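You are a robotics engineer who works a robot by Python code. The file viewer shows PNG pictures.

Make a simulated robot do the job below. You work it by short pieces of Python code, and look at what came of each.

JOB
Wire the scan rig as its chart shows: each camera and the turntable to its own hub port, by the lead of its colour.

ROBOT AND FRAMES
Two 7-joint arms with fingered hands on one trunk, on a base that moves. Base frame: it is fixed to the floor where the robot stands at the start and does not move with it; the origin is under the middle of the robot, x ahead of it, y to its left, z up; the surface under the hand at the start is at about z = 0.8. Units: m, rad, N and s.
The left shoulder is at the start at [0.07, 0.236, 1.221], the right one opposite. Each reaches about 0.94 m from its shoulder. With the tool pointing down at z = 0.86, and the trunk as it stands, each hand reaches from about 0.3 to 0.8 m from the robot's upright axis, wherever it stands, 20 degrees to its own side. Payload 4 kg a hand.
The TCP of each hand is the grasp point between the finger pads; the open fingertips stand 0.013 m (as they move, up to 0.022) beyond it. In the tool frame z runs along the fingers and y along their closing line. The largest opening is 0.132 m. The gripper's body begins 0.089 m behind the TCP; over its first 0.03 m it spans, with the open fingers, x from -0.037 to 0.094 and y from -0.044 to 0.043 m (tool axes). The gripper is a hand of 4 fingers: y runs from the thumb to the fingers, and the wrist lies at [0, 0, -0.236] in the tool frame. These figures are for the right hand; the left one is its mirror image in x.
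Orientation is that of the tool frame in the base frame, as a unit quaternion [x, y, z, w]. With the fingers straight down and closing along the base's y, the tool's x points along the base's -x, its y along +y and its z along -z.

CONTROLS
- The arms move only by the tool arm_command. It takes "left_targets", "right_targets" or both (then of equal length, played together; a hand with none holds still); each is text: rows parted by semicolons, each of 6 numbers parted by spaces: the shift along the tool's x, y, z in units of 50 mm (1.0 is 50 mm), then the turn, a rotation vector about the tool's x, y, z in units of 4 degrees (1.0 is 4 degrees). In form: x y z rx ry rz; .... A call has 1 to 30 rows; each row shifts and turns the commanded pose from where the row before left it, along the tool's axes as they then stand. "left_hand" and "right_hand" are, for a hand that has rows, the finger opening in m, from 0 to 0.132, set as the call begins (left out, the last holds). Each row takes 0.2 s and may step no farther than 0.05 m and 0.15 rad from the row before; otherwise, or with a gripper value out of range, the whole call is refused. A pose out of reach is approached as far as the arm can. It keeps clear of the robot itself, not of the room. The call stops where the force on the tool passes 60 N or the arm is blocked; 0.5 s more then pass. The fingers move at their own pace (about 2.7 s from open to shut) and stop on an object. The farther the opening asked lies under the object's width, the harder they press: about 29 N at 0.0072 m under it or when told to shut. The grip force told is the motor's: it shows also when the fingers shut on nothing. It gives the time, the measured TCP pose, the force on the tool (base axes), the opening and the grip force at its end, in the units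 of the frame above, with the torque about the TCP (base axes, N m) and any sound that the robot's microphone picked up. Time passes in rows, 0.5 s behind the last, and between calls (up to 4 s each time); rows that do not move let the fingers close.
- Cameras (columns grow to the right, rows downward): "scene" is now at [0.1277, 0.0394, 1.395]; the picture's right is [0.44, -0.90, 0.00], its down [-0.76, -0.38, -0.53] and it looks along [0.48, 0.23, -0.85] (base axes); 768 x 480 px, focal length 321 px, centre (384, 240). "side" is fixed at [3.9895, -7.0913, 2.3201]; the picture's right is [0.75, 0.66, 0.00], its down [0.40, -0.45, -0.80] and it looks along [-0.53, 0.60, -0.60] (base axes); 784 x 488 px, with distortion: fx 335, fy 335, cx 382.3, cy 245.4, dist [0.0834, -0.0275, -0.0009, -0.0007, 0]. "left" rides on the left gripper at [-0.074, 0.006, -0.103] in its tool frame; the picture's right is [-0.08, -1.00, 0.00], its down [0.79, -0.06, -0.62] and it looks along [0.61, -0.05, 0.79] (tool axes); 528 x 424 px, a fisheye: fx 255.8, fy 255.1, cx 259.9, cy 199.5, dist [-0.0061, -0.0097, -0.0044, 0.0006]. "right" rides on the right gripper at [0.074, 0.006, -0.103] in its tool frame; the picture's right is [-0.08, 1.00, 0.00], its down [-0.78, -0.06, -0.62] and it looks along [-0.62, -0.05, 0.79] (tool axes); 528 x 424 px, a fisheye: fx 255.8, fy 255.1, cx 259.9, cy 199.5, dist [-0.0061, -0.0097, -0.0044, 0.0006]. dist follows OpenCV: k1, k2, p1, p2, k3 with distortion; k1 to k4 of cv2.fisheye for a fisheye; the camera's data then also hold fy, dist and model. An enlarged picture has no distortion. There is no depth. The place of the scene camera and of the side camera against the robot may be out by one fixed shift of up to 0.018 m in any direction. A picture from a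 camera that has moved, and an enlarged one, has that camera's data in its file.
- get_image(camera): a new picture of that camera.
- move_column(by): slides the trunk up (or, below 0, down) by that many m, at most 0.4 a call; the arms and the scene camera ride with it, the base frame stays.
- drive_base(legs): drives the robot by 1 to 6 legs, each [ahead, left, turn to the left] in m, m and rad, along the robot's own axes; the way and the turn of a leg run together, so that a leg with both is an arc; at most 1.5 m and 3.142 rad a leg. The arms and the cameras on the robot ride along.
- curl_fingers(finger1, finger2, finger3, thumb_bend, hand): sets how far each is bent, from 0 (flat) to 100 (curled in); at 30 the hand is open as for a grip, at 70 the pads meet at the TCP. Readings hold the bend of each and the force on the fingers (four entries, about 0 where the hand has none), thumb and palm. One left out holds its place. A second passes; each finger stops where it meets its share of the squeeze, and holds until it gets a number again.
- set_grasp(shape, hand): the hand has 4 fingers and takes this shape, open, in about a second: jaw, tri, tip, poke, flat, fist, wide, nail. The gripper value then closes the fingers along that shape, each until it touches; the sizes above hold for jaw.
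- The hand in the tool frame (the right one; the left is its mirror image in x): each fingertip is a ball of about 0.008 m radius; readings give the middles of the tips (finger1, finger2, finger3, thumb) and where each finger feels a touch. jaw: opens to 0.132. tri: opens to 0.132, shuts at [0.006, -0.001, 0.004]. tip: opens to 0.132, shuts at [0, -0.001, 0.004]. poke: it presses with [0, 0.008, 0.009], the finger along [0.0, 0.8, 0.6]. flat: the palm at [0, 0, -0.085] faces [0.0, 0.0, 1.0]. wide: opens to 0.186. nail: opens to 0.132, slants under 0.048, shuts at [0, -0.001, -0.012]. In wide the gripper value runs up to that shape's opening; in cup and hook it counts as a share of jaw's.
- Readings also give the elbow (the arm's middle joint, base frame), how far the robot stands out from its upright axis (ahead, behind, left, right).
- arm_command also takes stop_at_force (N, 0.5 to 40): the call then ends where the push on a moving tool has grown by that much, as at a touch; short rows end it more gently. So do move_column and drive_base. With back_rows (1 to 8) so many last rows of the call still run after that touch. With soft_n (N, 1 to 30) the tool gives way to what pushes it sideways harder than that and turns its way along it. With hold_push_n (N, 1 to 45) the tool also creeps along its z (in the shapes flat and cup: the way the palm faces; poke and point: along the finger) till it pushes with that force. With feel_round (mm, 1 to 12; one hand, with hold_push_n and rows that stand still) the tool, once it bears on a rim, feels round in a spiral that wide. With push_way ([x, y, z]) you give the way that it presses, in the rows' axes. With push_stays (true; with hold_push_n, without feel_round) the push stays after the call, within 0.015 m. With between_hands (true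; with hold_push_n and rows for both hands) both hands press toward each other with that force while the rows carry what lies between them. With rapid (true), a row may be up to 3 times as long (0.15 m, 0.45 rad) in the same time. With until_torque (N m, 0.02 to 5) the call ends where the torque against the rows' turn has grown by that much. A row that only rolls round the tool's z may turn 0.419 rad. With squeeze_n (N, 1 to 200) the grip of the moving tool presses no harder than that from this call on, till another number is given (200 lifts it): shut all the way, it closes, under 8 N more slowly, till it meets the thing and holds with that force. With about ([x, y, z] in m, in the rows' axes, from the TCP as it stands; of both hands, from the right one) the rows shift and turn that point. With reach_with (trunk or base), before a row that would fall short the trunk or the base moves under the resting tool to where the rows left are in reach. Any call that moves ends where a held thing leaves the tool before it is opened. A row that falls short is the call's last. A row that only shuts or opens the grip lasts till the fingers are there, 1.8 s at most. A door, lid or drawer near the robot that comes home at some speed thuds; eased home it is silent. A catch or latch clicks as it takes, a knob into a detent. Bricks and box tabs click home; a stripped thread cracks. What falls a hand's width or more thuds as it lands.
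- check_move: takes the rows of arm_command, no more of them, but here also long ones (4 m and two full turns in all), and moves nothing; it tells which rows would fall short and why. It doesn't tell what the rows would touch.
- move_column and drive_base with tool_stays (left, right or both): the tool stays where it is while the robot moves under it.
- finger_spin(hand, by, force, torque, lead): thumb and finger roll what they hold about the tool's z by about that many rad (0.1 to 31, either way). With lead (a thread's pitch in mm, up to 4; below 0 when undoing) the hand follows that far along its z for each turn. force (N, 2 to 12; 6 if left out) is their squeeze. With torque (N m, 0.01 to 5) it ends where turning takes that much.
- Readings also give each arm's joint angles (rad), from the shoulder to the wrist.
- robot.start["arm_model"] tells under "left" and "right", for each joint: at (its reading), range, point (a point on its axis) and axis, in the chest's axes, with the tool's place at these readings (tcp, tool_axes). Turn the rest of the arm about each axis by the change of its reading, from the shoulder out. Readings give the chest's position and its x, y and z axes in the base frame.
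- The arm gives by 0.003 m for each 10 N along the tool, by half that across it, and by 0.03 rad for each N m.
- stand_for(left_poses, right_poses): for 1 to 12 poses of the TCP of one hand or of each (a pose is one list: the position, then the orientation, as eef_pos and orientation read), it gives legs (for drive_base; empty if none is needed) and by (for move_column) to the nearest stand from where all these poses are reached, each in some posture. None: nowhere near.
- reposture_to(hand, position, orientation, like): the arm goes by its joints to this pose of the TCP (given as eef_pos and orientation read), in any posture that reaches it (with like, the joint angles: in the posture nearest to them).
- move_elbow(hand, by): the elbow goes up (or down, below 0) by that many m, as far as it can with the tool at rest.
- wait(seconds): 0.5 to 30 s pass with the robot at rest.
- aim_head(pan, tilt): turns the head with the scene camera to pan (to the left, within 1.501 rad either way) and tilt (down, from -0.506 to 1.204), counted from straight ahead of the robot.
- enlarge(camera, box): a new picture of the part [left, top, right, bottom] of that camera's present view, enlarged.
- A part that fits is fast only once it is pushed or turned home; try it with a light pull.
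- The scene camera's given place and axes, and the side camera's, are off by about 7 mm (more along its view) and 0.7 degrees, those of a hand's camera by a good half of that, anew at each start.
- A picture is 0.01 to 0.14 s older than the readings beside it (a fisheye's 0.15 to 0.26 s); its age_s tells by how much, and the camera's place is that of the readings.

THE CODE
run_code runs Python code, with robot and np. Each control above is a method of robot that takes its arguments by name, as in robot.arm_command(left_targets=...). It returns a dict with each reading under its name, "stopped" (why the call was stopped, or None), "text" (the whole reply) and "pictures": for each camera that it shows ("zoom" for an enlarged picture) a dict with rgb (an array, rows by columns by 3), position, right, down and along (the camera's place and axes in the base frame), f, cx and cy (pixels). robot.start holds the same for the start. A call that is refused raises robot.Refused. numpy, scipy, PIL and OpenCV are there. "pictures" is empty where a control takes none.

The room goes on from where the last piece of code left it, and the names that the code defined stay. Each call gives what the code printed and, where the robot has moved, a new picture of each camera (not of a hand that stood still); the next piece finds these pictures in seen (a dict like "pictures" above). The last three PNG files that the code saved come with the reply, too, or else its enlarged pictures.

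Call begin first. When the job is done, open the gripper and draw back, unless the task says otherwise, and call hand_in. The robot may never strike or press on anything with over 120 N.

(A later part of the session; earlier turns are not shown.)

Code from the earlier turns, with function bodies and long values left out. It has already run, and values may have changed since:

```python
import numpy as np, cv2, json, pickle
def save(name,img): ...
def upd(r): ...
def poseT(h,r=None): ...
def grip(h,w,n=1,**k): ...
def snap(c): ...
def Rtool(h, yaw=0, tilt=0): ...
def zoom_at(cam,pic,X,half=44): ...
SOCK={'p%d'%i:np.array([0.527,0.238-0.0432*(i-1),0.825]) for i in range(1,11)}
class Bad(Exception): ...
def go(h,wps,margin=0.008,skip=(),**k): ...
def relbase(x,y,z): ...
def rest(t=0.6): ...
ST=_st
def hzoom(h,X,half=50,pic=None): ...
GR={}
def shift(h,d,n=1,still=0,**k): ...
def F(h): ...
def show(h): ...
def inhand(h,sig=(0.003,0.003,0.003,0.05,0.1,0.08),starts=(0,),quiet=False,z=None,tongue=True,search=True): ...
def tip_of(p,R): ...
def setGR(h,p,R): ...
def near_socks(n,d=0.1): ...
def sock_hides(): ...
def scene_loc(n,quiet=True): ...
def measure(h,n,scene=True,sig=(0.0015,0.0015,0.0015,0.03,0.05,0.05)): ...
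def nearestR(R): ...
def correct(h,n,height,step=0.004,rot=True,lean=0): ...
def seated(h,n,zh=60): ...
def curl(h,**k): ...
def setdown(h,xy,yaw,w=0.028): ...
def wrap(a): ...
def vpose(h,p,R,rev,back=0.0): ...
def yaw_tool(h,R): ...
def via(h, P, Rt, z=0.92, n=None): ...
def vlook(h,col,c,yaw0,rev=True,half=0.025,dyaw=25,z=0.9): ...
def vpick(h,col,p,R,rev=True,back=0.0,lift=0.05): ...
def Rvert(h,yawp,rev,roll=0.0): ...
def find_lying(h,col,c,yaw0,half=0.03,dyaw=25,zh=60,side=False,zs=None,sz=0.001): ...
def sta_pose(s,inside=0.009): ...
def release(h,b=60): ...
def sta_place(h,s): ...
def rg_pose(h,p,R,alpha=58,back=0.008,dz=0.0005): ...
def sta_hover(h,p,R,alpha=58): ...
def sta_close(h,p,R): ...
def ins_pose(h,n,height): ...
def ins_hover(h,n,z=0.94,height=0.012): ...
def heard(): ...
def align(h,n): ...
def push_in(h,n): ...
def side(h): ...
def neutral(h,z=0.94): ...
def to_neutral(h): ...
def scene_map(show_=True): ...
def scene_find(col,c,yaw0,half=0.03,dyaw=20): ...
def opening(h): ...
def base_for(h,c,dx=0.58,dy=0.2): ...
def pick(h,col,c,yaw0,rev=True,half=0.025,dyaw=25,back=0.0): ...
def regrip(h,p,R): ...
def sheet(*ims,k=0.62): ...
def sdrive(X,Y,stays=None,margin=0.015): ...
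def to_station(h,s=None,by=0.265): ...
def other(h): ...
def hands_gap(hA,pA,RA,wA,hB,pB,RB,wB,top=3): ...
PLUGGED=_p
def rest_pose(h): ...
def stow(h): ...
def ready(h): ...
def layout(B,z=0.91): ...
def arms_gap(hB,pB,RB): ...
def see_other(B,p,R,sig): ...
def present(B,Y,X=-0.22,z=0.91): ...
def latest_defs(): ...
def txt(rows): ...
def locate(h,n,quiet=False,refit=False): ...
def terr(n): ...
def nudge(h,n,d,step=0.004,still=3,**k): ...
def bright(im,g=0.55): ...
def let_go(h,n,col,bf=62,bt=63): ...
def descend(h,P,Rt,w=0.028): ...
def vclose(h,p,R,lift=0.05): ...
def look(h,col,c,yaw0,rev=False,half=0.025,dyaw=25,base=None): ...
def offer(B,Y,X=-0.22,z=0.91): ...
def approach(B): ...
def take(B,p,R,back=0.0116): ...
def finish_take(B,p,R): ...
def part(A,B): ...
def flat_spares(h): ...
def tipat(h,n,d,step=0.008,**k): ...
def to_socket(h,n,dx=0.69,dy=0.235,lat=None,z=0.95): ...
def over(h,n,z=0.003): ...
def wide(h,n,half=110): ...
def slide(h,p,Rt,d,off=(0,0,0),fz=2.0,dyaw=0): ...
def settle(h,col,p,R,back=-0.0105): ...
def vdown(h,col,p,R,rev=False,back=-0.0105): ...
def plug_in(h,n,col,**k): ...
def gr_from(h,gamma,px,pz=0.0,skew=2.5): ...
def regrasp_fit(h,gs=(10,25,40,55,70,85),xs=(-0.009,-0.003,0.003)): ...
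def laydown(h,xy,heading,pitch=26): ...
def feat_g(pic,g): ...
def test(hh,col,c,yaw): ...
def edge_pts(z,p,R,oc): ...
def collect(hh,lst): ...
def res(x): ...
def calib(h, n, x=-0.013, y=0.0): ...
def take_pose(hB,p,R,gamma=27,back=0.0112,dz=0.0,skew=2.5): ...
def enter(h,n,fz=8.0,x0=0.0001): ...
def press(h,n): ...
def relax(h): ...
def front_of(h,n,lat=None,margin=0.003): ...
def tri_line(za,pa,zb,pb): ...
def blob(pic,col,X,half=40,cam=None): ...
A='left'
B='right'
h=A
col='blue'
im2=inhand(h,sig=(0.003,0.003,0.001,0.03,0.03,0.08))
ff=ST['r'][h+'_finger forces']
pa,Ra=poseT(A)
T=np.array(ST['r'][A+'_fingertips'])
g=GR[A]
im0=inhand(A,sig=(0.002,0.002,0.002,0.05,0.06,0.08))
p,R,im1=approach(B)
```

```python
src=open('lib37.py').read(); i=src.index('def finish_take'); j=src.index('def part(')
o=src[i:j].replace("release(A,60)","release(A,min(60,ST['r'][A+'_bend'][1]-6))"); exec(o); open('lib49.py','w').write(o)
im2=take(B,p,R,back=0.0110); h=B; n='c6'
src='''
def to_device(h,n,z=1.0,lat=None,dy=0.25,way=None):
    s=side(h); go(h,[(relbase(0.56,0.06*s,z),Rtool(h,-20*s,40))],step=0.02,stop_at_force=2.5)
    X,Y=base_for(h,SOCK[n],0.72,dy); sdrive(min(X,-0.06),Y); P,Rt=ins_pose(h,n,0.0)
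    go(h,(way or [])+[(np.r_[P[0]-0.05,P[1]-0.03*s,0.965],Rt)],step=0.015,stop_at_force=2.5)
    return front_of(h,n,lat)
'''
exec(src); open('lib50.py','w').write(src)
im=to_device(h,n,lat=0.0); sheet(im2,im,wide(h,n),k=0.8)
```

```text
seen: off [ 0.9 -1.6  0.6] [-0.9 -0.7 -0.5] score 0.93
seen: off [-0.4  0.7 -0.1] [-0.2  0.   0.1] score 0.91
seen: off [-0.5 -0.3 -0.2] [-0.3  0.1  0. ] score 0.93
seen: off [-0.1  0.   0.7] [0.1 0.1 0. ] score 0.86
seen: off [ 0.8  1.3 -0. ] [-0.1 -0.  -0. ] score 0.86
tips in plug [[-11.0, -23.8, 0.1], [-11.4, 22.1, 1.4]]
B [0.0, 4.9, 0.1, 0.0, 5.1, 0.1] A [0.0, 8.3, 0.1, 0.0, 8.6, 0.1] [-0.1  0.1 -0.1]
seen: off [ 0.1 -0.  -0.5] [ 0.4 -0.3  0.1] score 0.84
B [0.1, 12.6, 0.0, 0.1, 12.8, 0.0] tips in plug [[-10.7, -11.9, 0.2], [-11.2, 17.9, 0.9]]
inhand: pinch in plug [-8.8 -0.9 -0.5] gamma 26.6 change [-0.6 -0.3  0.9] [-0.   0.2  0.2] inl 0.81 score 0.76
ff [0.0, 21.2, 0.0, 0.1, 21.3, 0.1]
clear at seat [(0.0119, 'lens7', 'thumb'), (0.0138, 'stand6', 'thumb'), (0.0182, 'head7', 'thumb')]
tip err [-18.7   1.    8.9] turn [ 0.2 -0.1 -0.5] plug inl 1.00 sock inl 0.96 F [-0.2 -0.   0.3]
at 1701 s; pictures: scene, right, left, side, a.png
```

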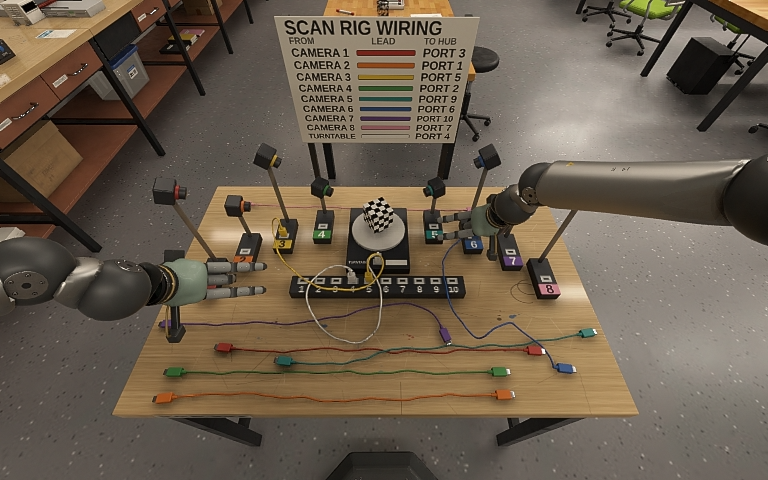

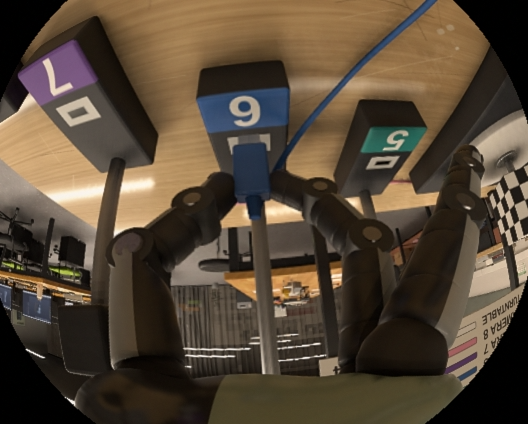

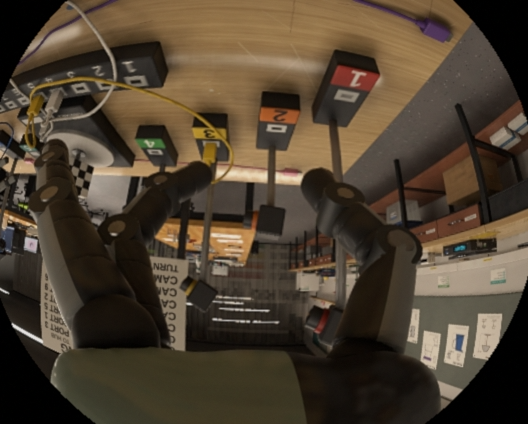

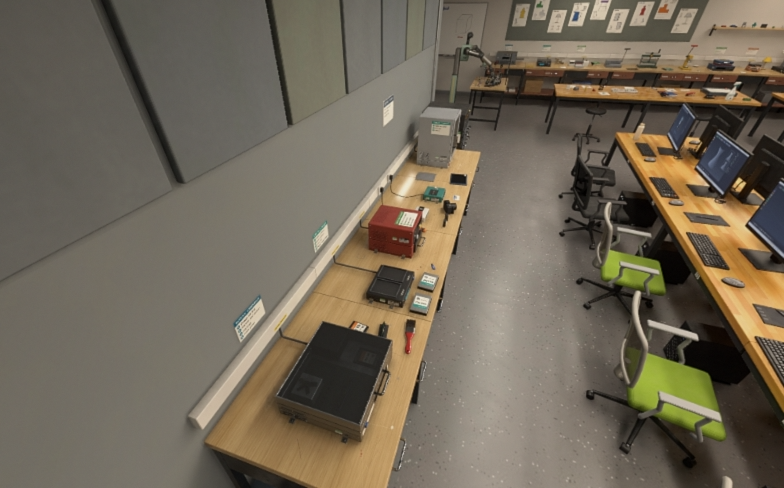

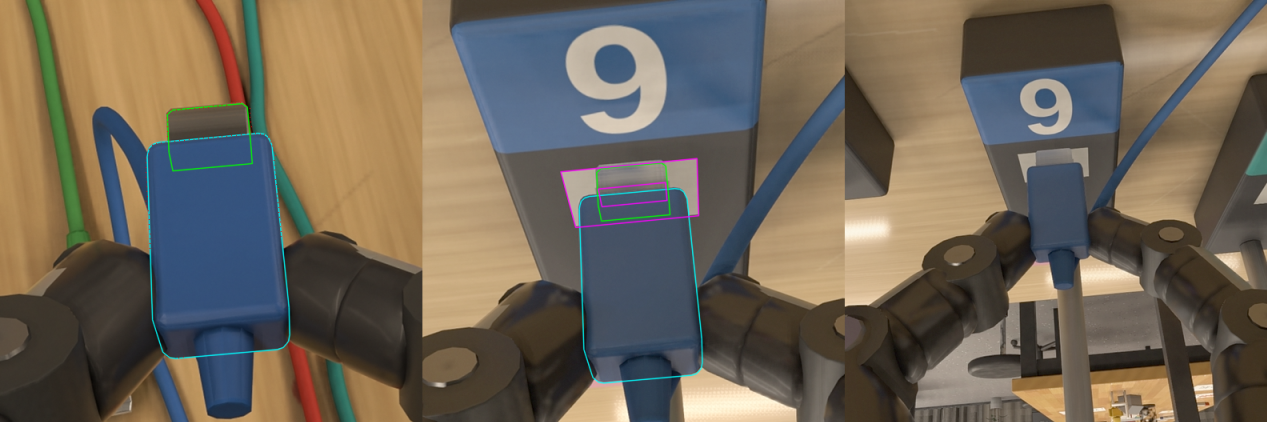

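```python
o=open('lib36.py').read().replace("def let_go(h,n,col,bf=62,bt=63):","def let_go(h,n,col,df=5,dt=3):").replace("curl(h,finger2=bf,thumb_bend=bt)","curl(h,finger2=bd[1]-df,thumb_bend=bd[3]-dt)")
exec(o); open('lib51.py','w').write(o); show(h)
im1=calib(h,n); im2=over(h,n); plug_in(h,n,'blue')
```

```text
right fingers w 0.1103 bend [0.0, 69.0, 0.0, 64.0] ff [0.1, 21.3, 0.0, 0.1, 21.2, 0.0] tips [[0.0226, 0.1037, -0.0126], [-0.0007, 0.0103, 0.0044], [-0.0235, 0.1035, -0.0127], [-0.0007, -0.0177, 0.0033]]
touch [0.1, 0.1, 1.1, 1.2, 2.2] tip [-13.4  -0.1  -0. ] -> along ray 0.5 mm
tip err [-12.8  -0.2   3.3] turn [ 0.1 -0.2 -0.5] plug inl 1.00 sock inl 0.96 F [ 0.1  0.3 -0.1]
tip err [-0.4  1.1  5.4] turn [ 0.1 -0.2 -0.5] plug inl 0.96 sock inl 0.88 F [-0.4 -0.1  0.1]
tip err [-0.2 -0.4  3.4] turn [ 0.1 -0.2 -0.5] plug inl 0.97 sock inl 0.95 F [-0.1 -0.2 -0.4]
tip err [ 0.6 -0.3  0.4] turn [ 0.1 -0.2 -0.5] plug inl 0.97 sock inl 0.97 F [ 0.  -0.2 -0.2]
[0.1, 0.5, 1.4, 2.3, 2.6, 4.2, 5.0, 5.5, 7.1, 8.1]
tip err [ 0.5  0.  -4.4] turn [-1.2  0.  -0.6] plug inl 1.00 sock inl 0.97 F [ 0.2 -0.2  8.4]
  > heard: snap
[9.0, 8.3, 8.3, 'snap', 8.4, 8.9, 10.7, 12.7, 12.6, 14.2] F [-0.5 -2.1 14.2]
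tip err [ 0.2  0.2 -9.3] turn [-0.5  0.7 -0.9] plug inl 1.00 sock inl 0.97 F [-0.4 -1.4 14.8]
relaxed [2.5 0.  0.9]
released ff [0.0, 0.0, 0.1, 0.0, 0.1, 0.0] open 0.0247 F [-0.   0.4  0. ]
[-0.  -0.1  0.1] [-0.1  0.   0.1]
seated c6 gap mm -0.18 inl 0.89 0.97
at 1743 s; pictures: scene, right, side, a.png
```

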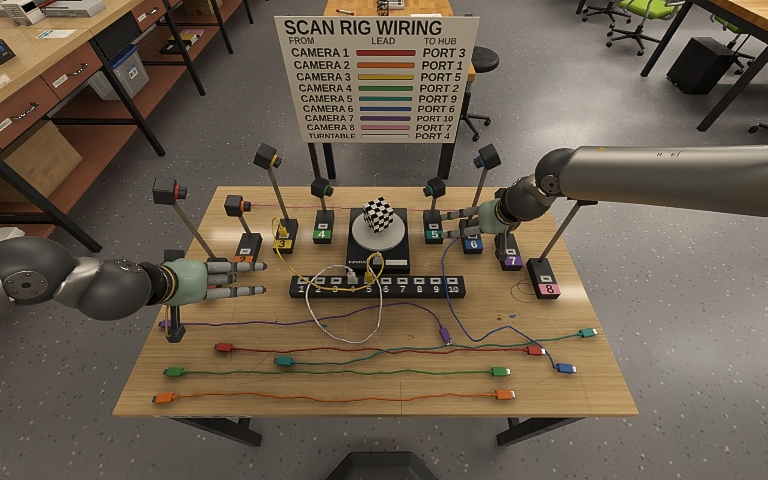

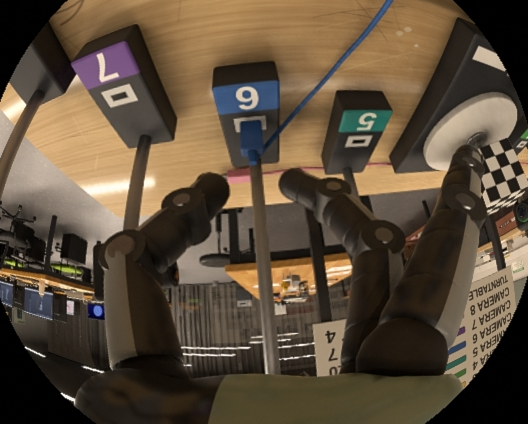

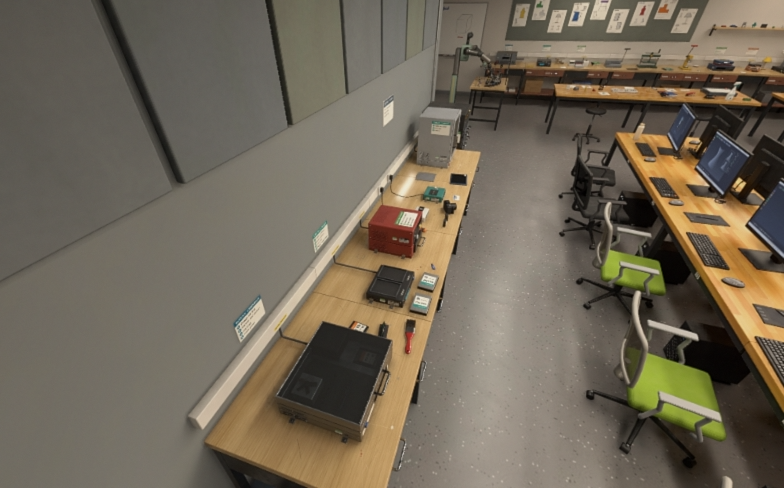

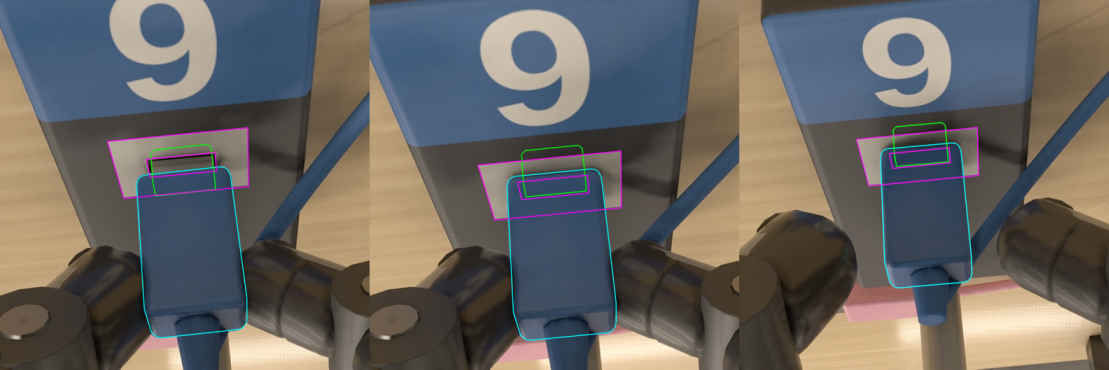

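```python
def leave(h):
    p,R=poseT(h); go(h,[(np.r_[p[0]-0.08,p[1]-0.02*side(h)*(p[0]>0.56),0.965],R)],stop_at_force=3); upd(robot.set_grasp(shape='tip',hand=h)); grip(h,0.028,6,squeeze_n=16)
leave(h)
A='right';B='left';col='blue'
p,R,im=look(A,col,(0.30,-0.385),-92,half=0.035)
p,R,im1=vdown(A,col,p,R,back=-0.0108); im2=vclose(A,p,R)
pa,Ra=poseT(A); go(A,[(np.r_[pa[0]+0.01,pa[1]+0.03,0.92],Ra)])
im0=offer(B,-0.24); p,R,im1=approach(B); im3=take(B,p,R,back=0.0110); sheet(im2,im1,im3,k=0.6)
```

```text
blue p [ 0.3098 -0.3806  0.8047] yaw -97.5 inl 0.90 score 0.87
blue p [ 0.3107 -0.3821  0.8052] yaw -97.6 inl 0.88 score 0.84
blue p [ 0.3105 -0.3816  0.8051] yaw -97.6 inl 0.96 score 0.87
blue p [ 0.3105 -0.3822  0.8047] yaw -97.7 inl 0.92 score 0.85
blue p [ 0.3099 -0.3818  0.805 ] yaw -97.6 inl 0.95 score 0.89
down: heights [ 9.6 10.7] ff [0.0, 3.2, 0.0, 0.2, 3.4, 0.0] F [-0.3 -0.5  6.4] tips in plug [[10.4, -21.2, 3.9], [10.4, 24.6, 5.3]]
inhand: pinch in plug [10.   0.3  4. ] gamma 90.0 change [0.1 1.6 0.6] [0.9 0.3 2.5] inl 0.87 score 0.79
inhand: pinch in plug [10.6  0.6  4.8] gamma 89.7 change [-0.6 -0.2 -0.8] [ 0.6  0.2 -0. ] inl 0.90 score 0.76
ff [0.0, 15.1, 0.1, 0.0, 15.0, 0.1] open 0.0148 F [0.4 0.1 0.1]
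inhand: pinch in plug [10.6  0.7  4.8] gamma 89.9 change [-0.1 -0.  -0. ] [ 0.7 -0.1 -0.2] inl 0.81 score 0.80
[(('finger', 'thumb'), 0.004), (('thumb', 'finger'), 0.0064), (('palm', 'cam'), 0.0168), (('thumb', 'thumb'), 0.0249)]
seen: off [ 1.   1.4 -1. ] [ 1.  -0.9  0.1] score 0.90
seen: off [ 0.5 -0.7  0.9] [-0.3 -0.5 -0. ] score 0.89
seen: off [ 1.3  1.7 -0.7] [ 0.1  0.2 -0.1] score 0.86
seen: off [-0.5 -1.1  0.8] [ 0.  -0.1 -0. ] score 0.87
tips in plug [[-10.6, 23.3, -0.3], [-10.1, -24.2, 1.0]]
B [0.0, 4.2, 0.0, 0.1, 4.7, 0.0] A [0.1, 15.1, 0.1, 0.1, 15.5, 0.0] [-0.1 -0.1 -0.1]
seen: off [-0.6 -1.4 -1.4] [-0.2 -0.2  0.3] score 0.94
B [0.0, 12.5, 0.1, 0.1, 12.0, 0.0] tips in plug [[-10.3, 13.3, 0.8], [-10.5, -15.9, 0.8]]
inhand: pinch in plug [-8.4 -0.  -0.6] gamma 27.2 change [-1.2 -0.   1.1] [-0.5 -0.2 -0.9] inl 0.98 score 0.93
ff [0.0, 21.3, 0.0, 0.1, 21.2, 0.0]
at 1816 s; pictures: scene, right, left, side, a.png
```

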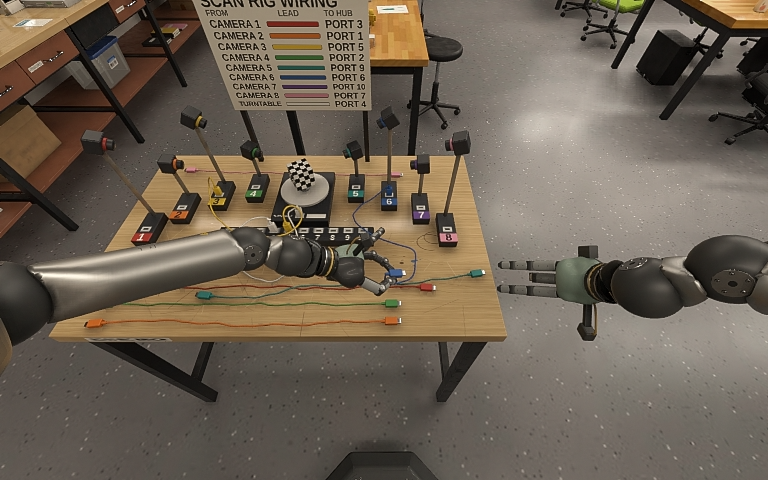

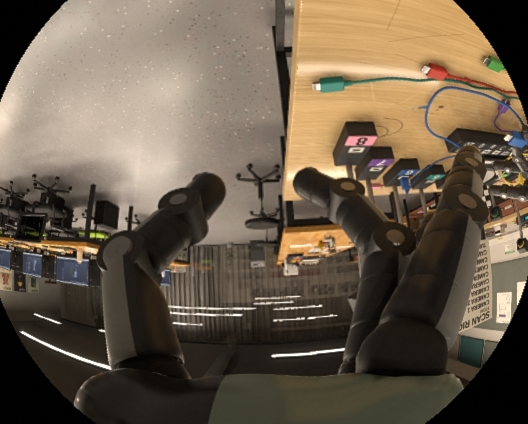

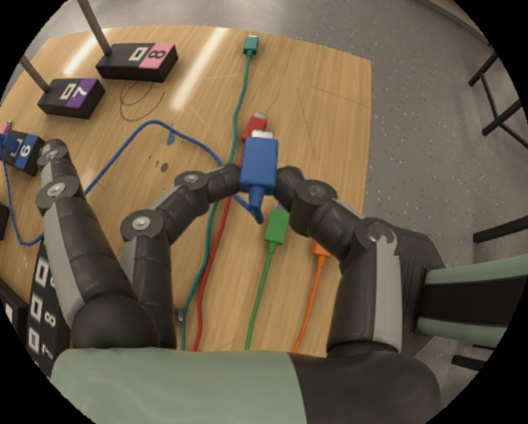

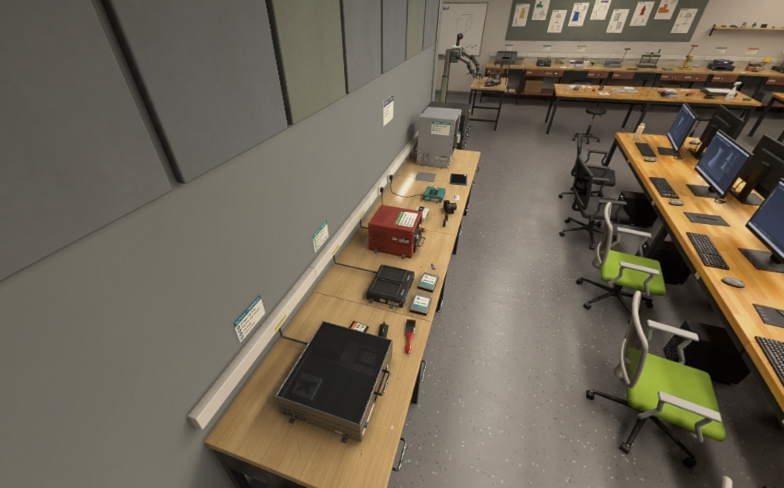

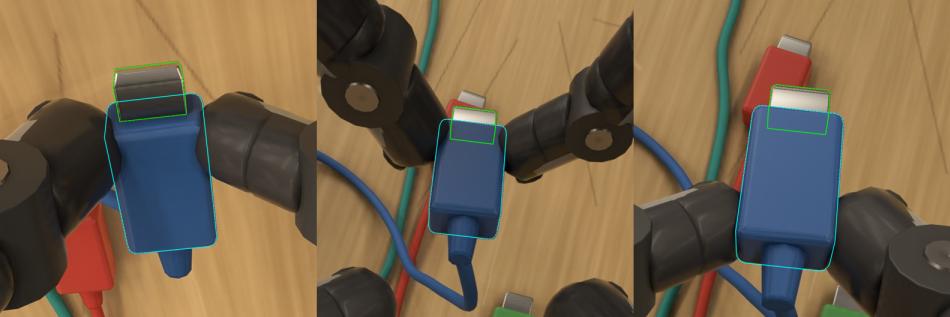

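```python
h=B;n='p6'
go(h,[(relbase(0.58,0.03,1.03),Rtool(h,-30,45))],step=0.02,stop_at_force=2); sdrive(-0.12,-0.26)
W=[(np.array([0.52,-0.17,1.20]),Rtool(h,0,55)),(np.array([0.60,-0.13,1.21]),Rtool(h,0,55)),(np.array([0.61,-0.11,1.05]),Rtool(h,0,40)),(np.array([0.58,-0.07,0.96]),Rtool(h,0,30)),(np.array([0.51,-0.02,0.94]),Rtool(h,0,27))]
go(h,W,step=0.015,stop_at_force=2); sdrive(-0.165,-0.225,stays=h); rest()
im=front_of(h,n,lat=-0.02); sheet(im,wide(h,n),k=0.9)
```

```text
clear at seat [(0.0002, 'boot_p5', 'thumb'), (0.002, 'plug_p5', 'thumb'), (0.0133, 'hub', 'thumb')]
tip err [-18.9   1.9   8.4] turn [-0.   0.  -0.3] plug inl 0.84 sock inl 0.78 F [ 0.1 -0.1 -0.3]
at 1858 s; pictures: scene, right, left, side, a.png
```

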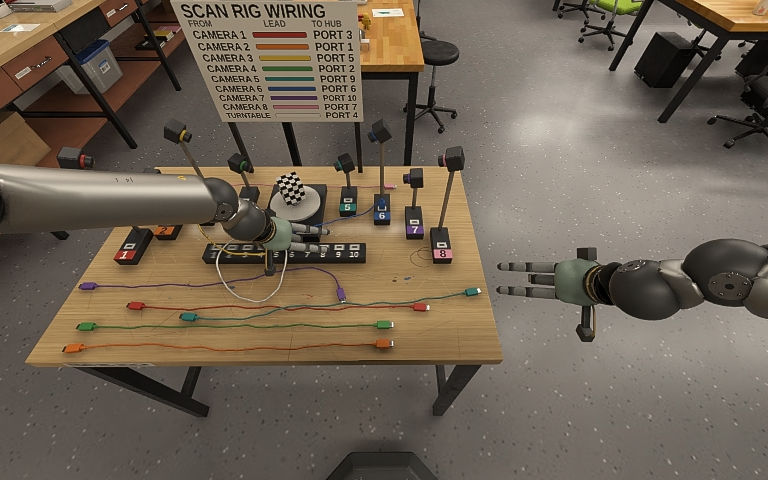

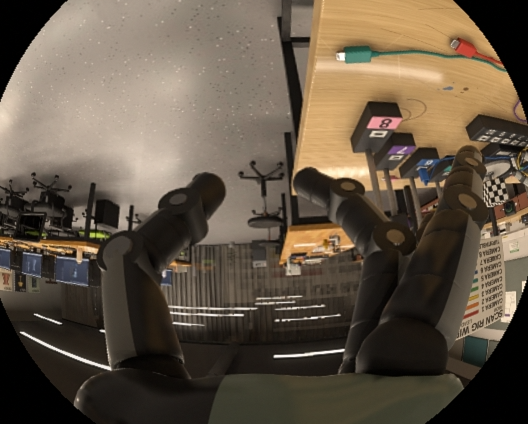

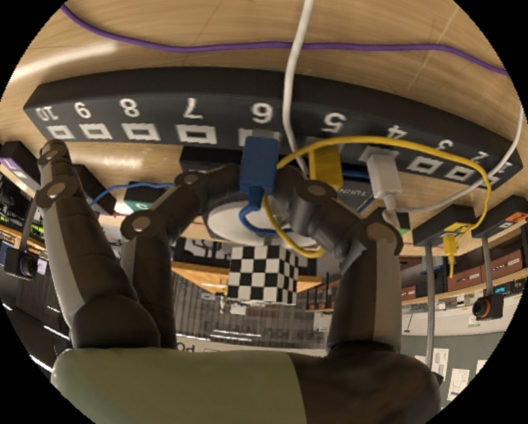

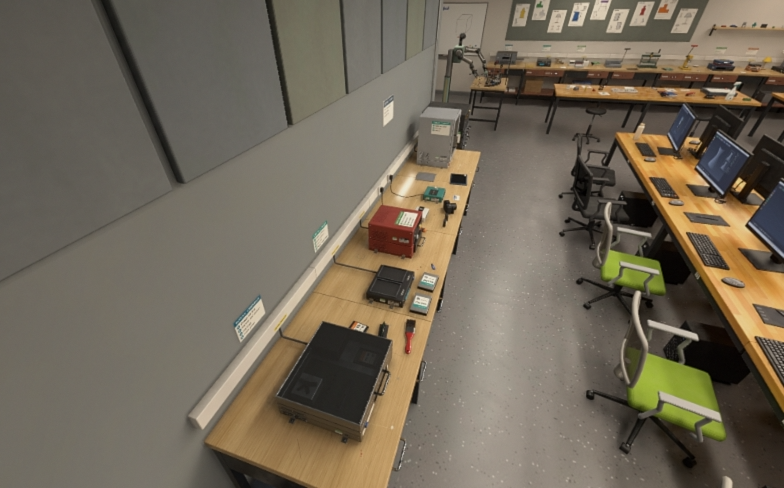

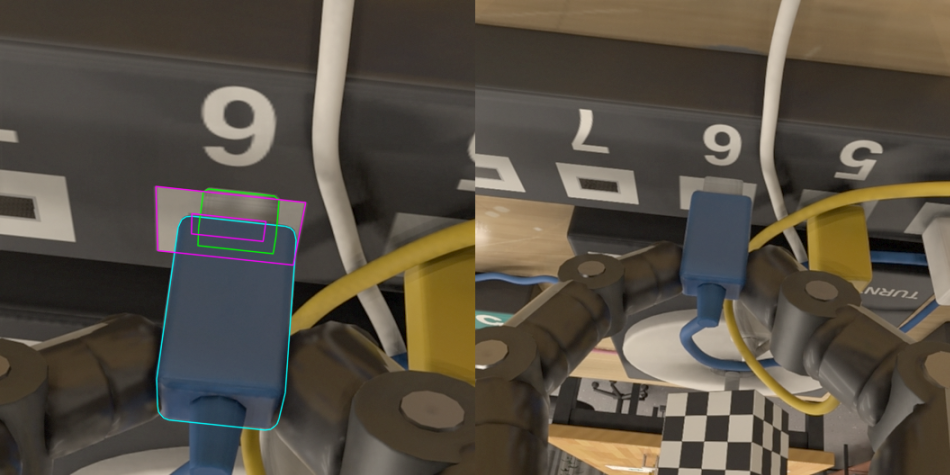

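```python
im1=calib(h,n); im2=over(h,n); sheet(im2,wide(h,n),k=0.9)
sc=snap('scene'); save('b',zoom_at('scene',sc,[0.58,0.0,0.85],(80,50))['rgb'])
```

```text
touch [0.0, 0.4, 0.0, 0.5, 0.2, 2.1] tip [-14.    0.2   0.2] -> along ray 0.7 mm
tip err [-13.6  -0.    2. ] turn [-0.   0.  -0.3] plug inl 0.81 sock inl 0.85 F [-0.4 -0.2 -0.1]
tip err [ 0.  -0.3  7.5] turn [-0.   0.1 -0.3] plug inl 0.48 sock inl 0.84 F [-0.1  0.1 -0.2]
tip err [0.6 0.1 2.2] turn [-0.   0.  -0.3] plug inl 0.66 sock inl 0.88 F [-0.3  0.4 -0.3]
at 1873 s; pictures: scene, left, side, a.png, b.png
```

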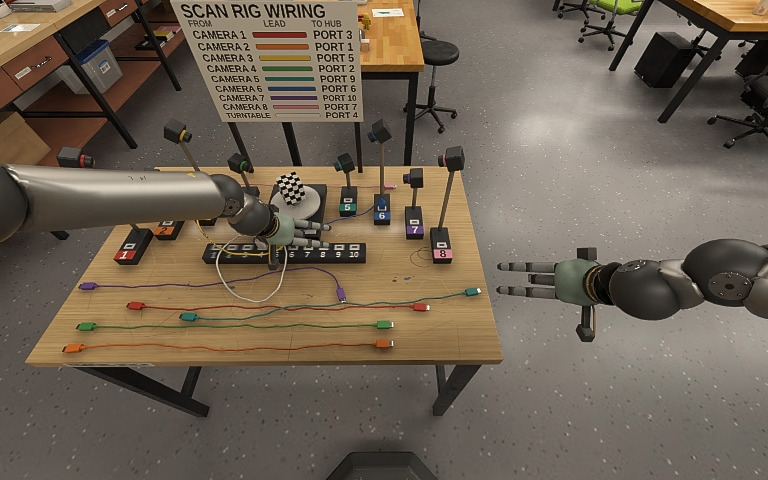

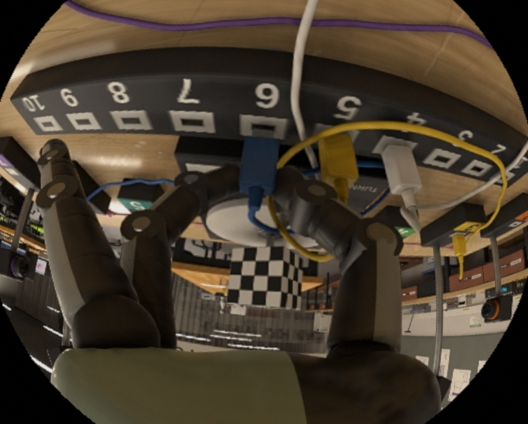

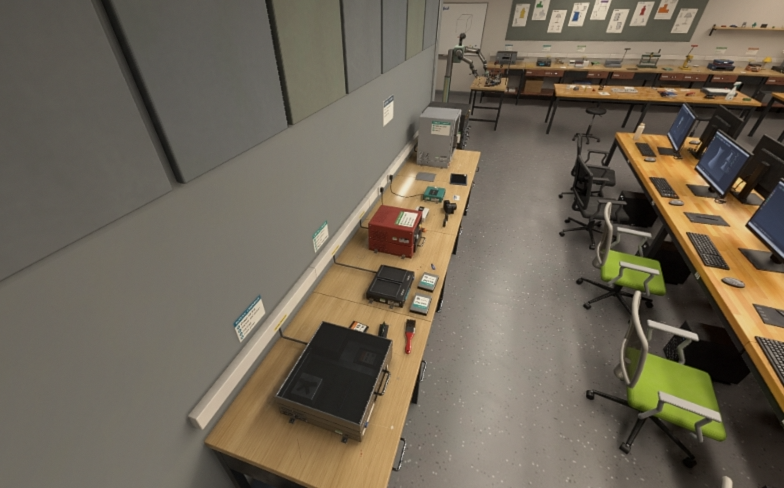

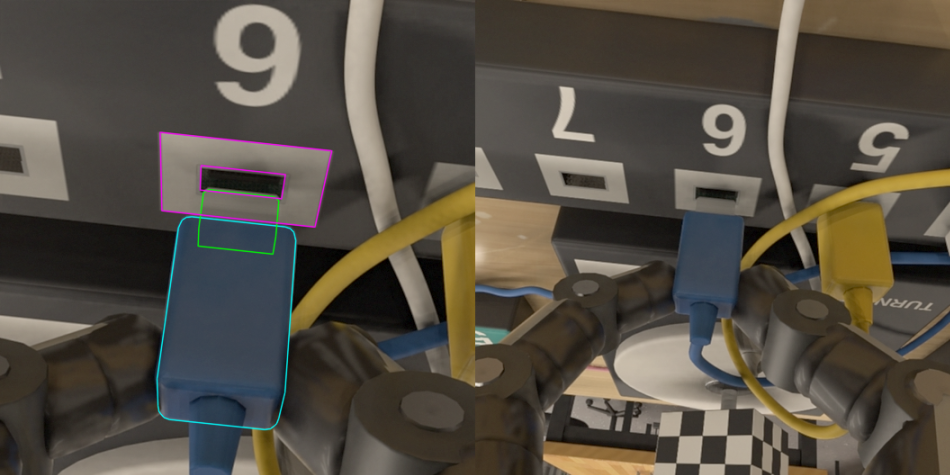

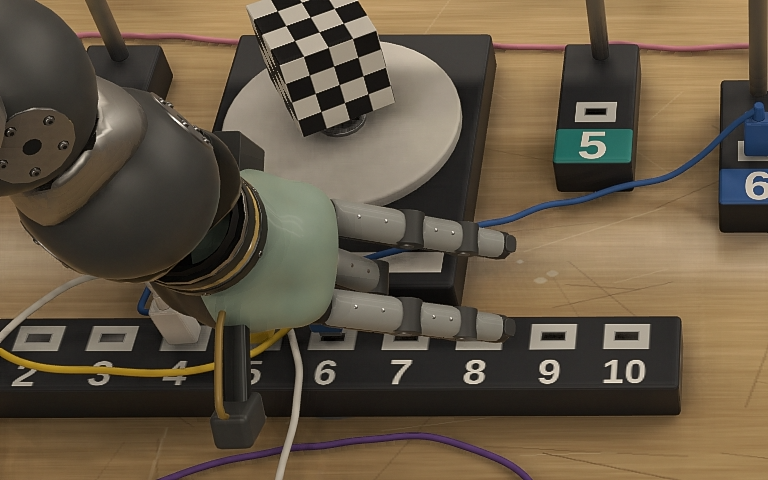

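```python
plug_in(h,n,'blue'); rest(0.5); sc=snap('scene'); save('b',zoom_at('scene',sc,[0.58,0.0,0.85],(80,50))['rgb'])
```

```text
tip err [ 0.7 -0.5  1.3] turn [-0.   0.  -0.3] plug inl 0.63 sock inl 0.85 F [ 0.3  0.5 -0.2]
[-0.6, 0.1, 2.9, 2.8, 3.7, 4.3, 5.2, 5.8, 6.3, 8.3]
tip err [-0.5 -0.1 -4. ] turn [-0.7 -0.   0.1] plug inl 0.83 sock inl 0.80 F [ 0.6 -0.2  8.5]
  > heard: snap
[9.0, 9.7, 8.8, 7.5, 'snap', 7.7, 9.4, 11.9, 13.3, 14.1] F [-0.2 -0.1 14.1]
tip err [-0.4 -0.  -9. ] turn [-0.2  2.7  0.3] plug inl 0.84 sock inl 0.78 F [-0.5  0.3 13.4]
relaxed [ 2.9 -1.9  1.5]
released ff [0.0, 0.0, 0.0, 0.0, 5.6, 0.0] open 0.0252 F [-0.7 -2.7  1.9]
Traceback (most recent call last):
  File "code175", line 1, in <module>
    plug_in(h,n,'blue'); rest(0.5); sc=snap('scene'); save('b',zoom_at('scene',sc,[0.58,0.0,0.85],(80,50))['rgb'])
    ~~~~~~~^^^^^^^^^^^^
Bad: still touching
at 1895 s; pictures: scene, left, side, 2250_zoom.png, 2263_zoom.png, 2274_zoom.png
```

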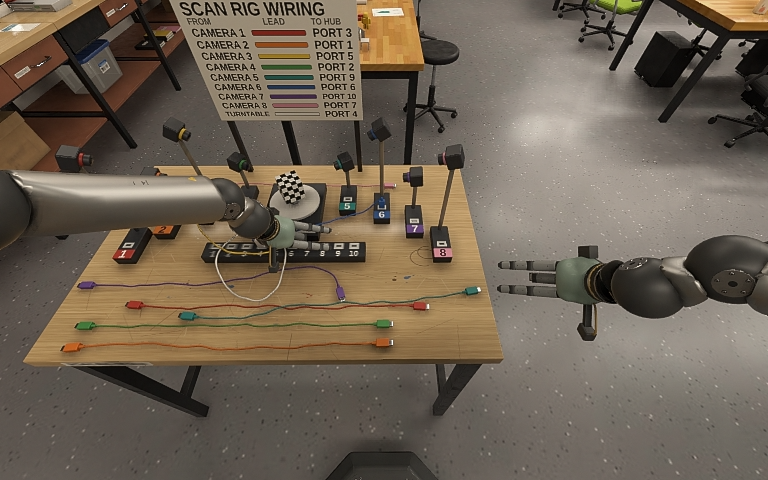

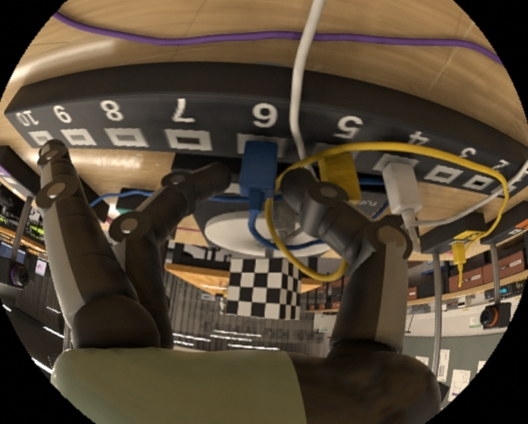

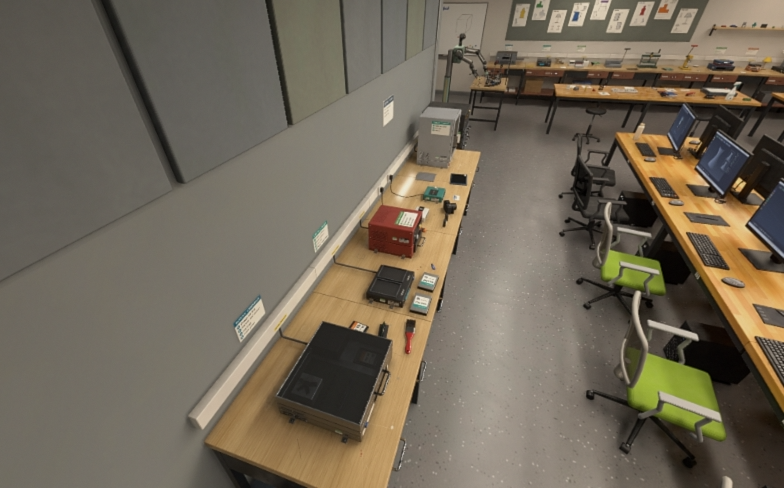

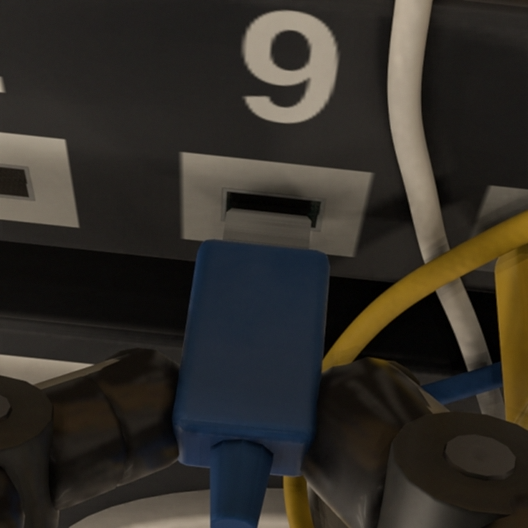

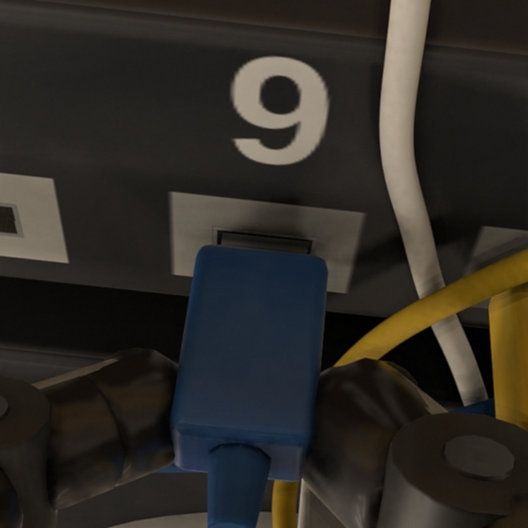

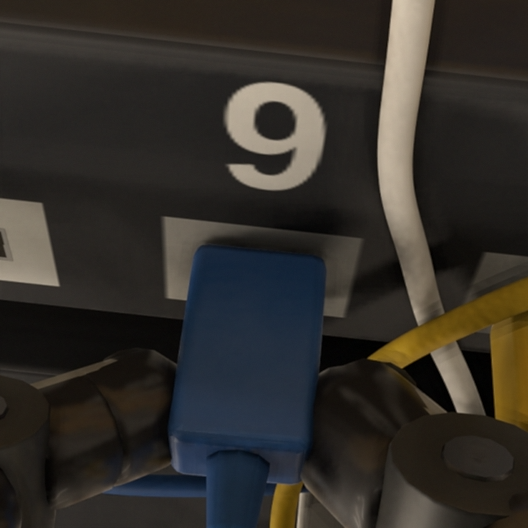

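```python
src='''
def let_go(h,n,col,df=5,dt=2):
    grip(h,None,1,squeeze_n=6); bd=ST['r'][h+'_bend']
    curl(h,finger2=bd[1]-1.5,thumb_bend=bd[3]-1.5); curl(h,finger2=bd[1]-df,thumb_bend=bd[3]-dt); PLUGGED[n]=col
    return back_off(h,n,col)
def back_off(h,n,col):
    for i in range(4):
        ff=ST['r'][h+'_finger forces']; print('released ff',ff,'open %.4f'%opening(h),'F',F(h).round(1))
        if max(ff)<1.5: break
        shift(h,[-0.0005,0.001*np.sign(F(h)[1]),0],1,3)
    if max(ST['r'][h+'_finger forces'])>3: raise Bad('still touching')
    shift(h,[-0.013,0,0.003],4,1,stop_at_force=4); print(F(h).round(1),end=' '); shift(h,[-0.012,0,0.012],3,3,stop_at_force=3); print(F(h).round(1))
    del PLUGGED[n]; im=seated(h,n); PLUGGED[n]=col
    r=shift(h,[-0.025,0,0.05],8,1,stop_at_force=2)
    if r['stopped']: raise Bad('caught while leaving')
    return im
def check_seat(h,n):
    col=PLUGGED.pop(n)
    try: im=seated(h,n)
    finally: PLUGGED[n]=col
    return bright(im,0.7)
'''
exec(src); open('lib52.py','w').write(src)
im=back_off(h,n,'blue'); rest(0.5); sheet(bright(im,0.7),check_seat(h,'p5'),k=0.8); sc=snap('scene'); save('b',zoom_at('scene',sc,[0.58,0.0,0.85],(80,50))['rgb'])
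```

```text
released ff [0.0, 0.0, 0.0, 0.0, 5.6, 0.0] open 0.0252 F [-0.7 -2.7  1.9]
released ff [0.0, 0.1, 0.0, 0.0, 4.4, 0.1] open 0.0241 F [-0.9 -1.6  4. ]
released ff [0.1, 0.0, 0.0, 0.0, 2.9, 0.0] open 0.0237 F [-1.3 -1.9  3. ]
released ff [0.0, 0.0, 0.0, 0.0, 0.8, 0.0] open 0.0231 F [-0.4 -0.8  0.7]
[-0.1  0.2 -0.1] [-0.2  0.1  0.1]
seated p6 gap mm 0.30 inl 0.82 0.81
seated p5 gap mm 1.76 inl 0.63 0.85
at 1904 s; pictures: scene, left, side, a.png, b.png
```

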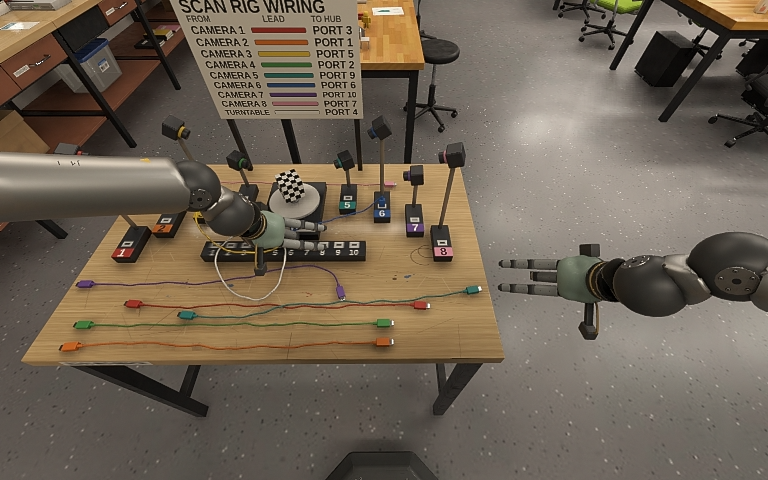

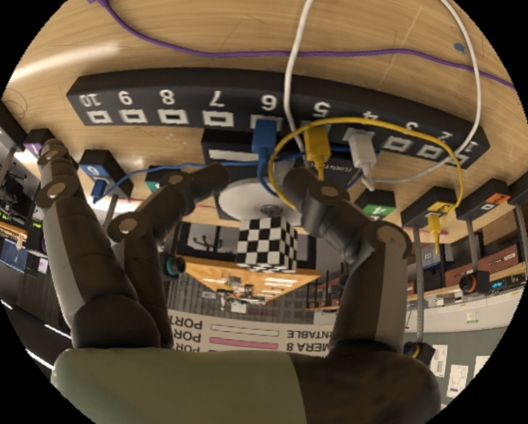

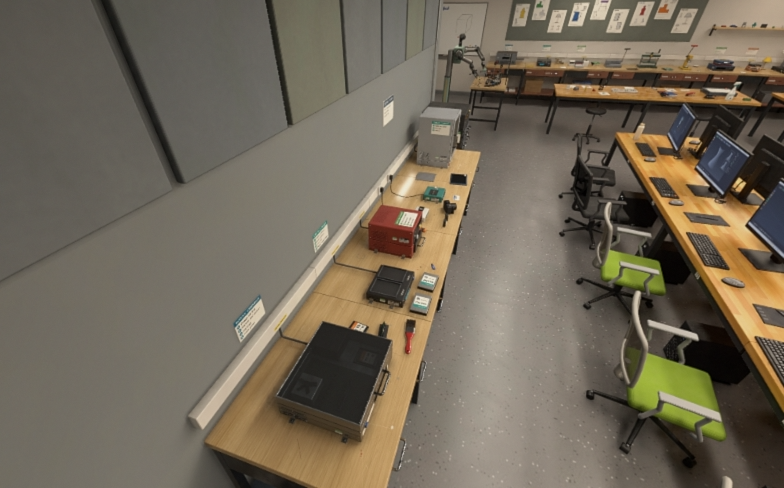

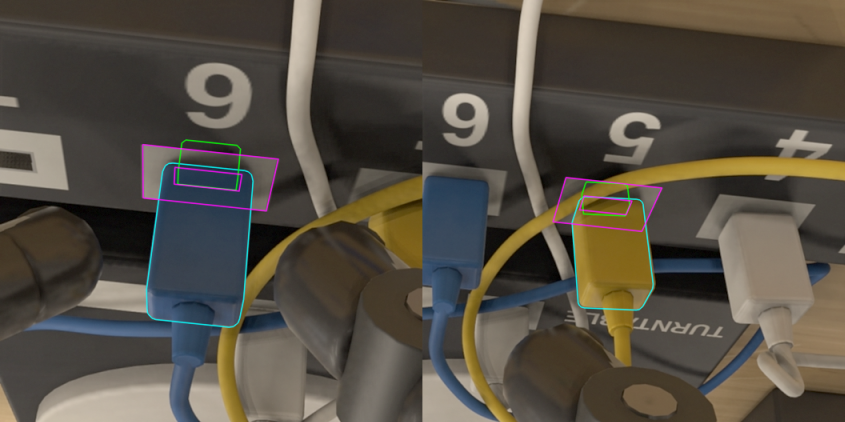

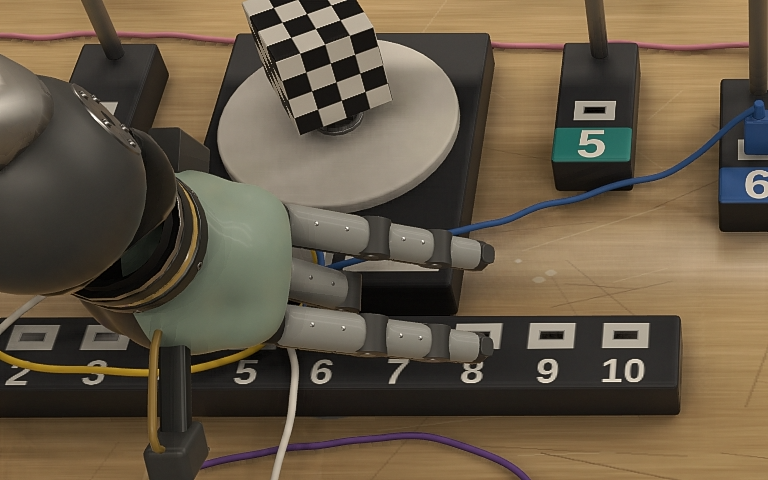

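```python
def inspect_(h,n,dx=-0.06,dz=0.06,tilt=50,dy=0.0):
    go(h,[(SOCK[n]+[dx,dy,dz],Rtool(h,0,tilt))],step=0.015,stop_at_force=2); rest(0.7)
    im=check_seat(h,n); return im
i1=inspect_(h,'p5'); z=hzoom(h,SOCK['p5']+[0,0,0.012],44); i2=check_seat(h,'p4'); i3=check_seat(h,'p6'); sheet(i1,bright(z['rgb'],0.6),k=1); save('b',np.hstack([i2,i3]))
```

```text
seated p5 gap mm 0.09 inl 0.40 0.57
seated p4 gap mm -0.96 inl 0.60 0.52
seated p6 gap mm 0.19 inl 0.91 0.80
at 1908 s; pictures: scene, left, side, a.png, b.png
```

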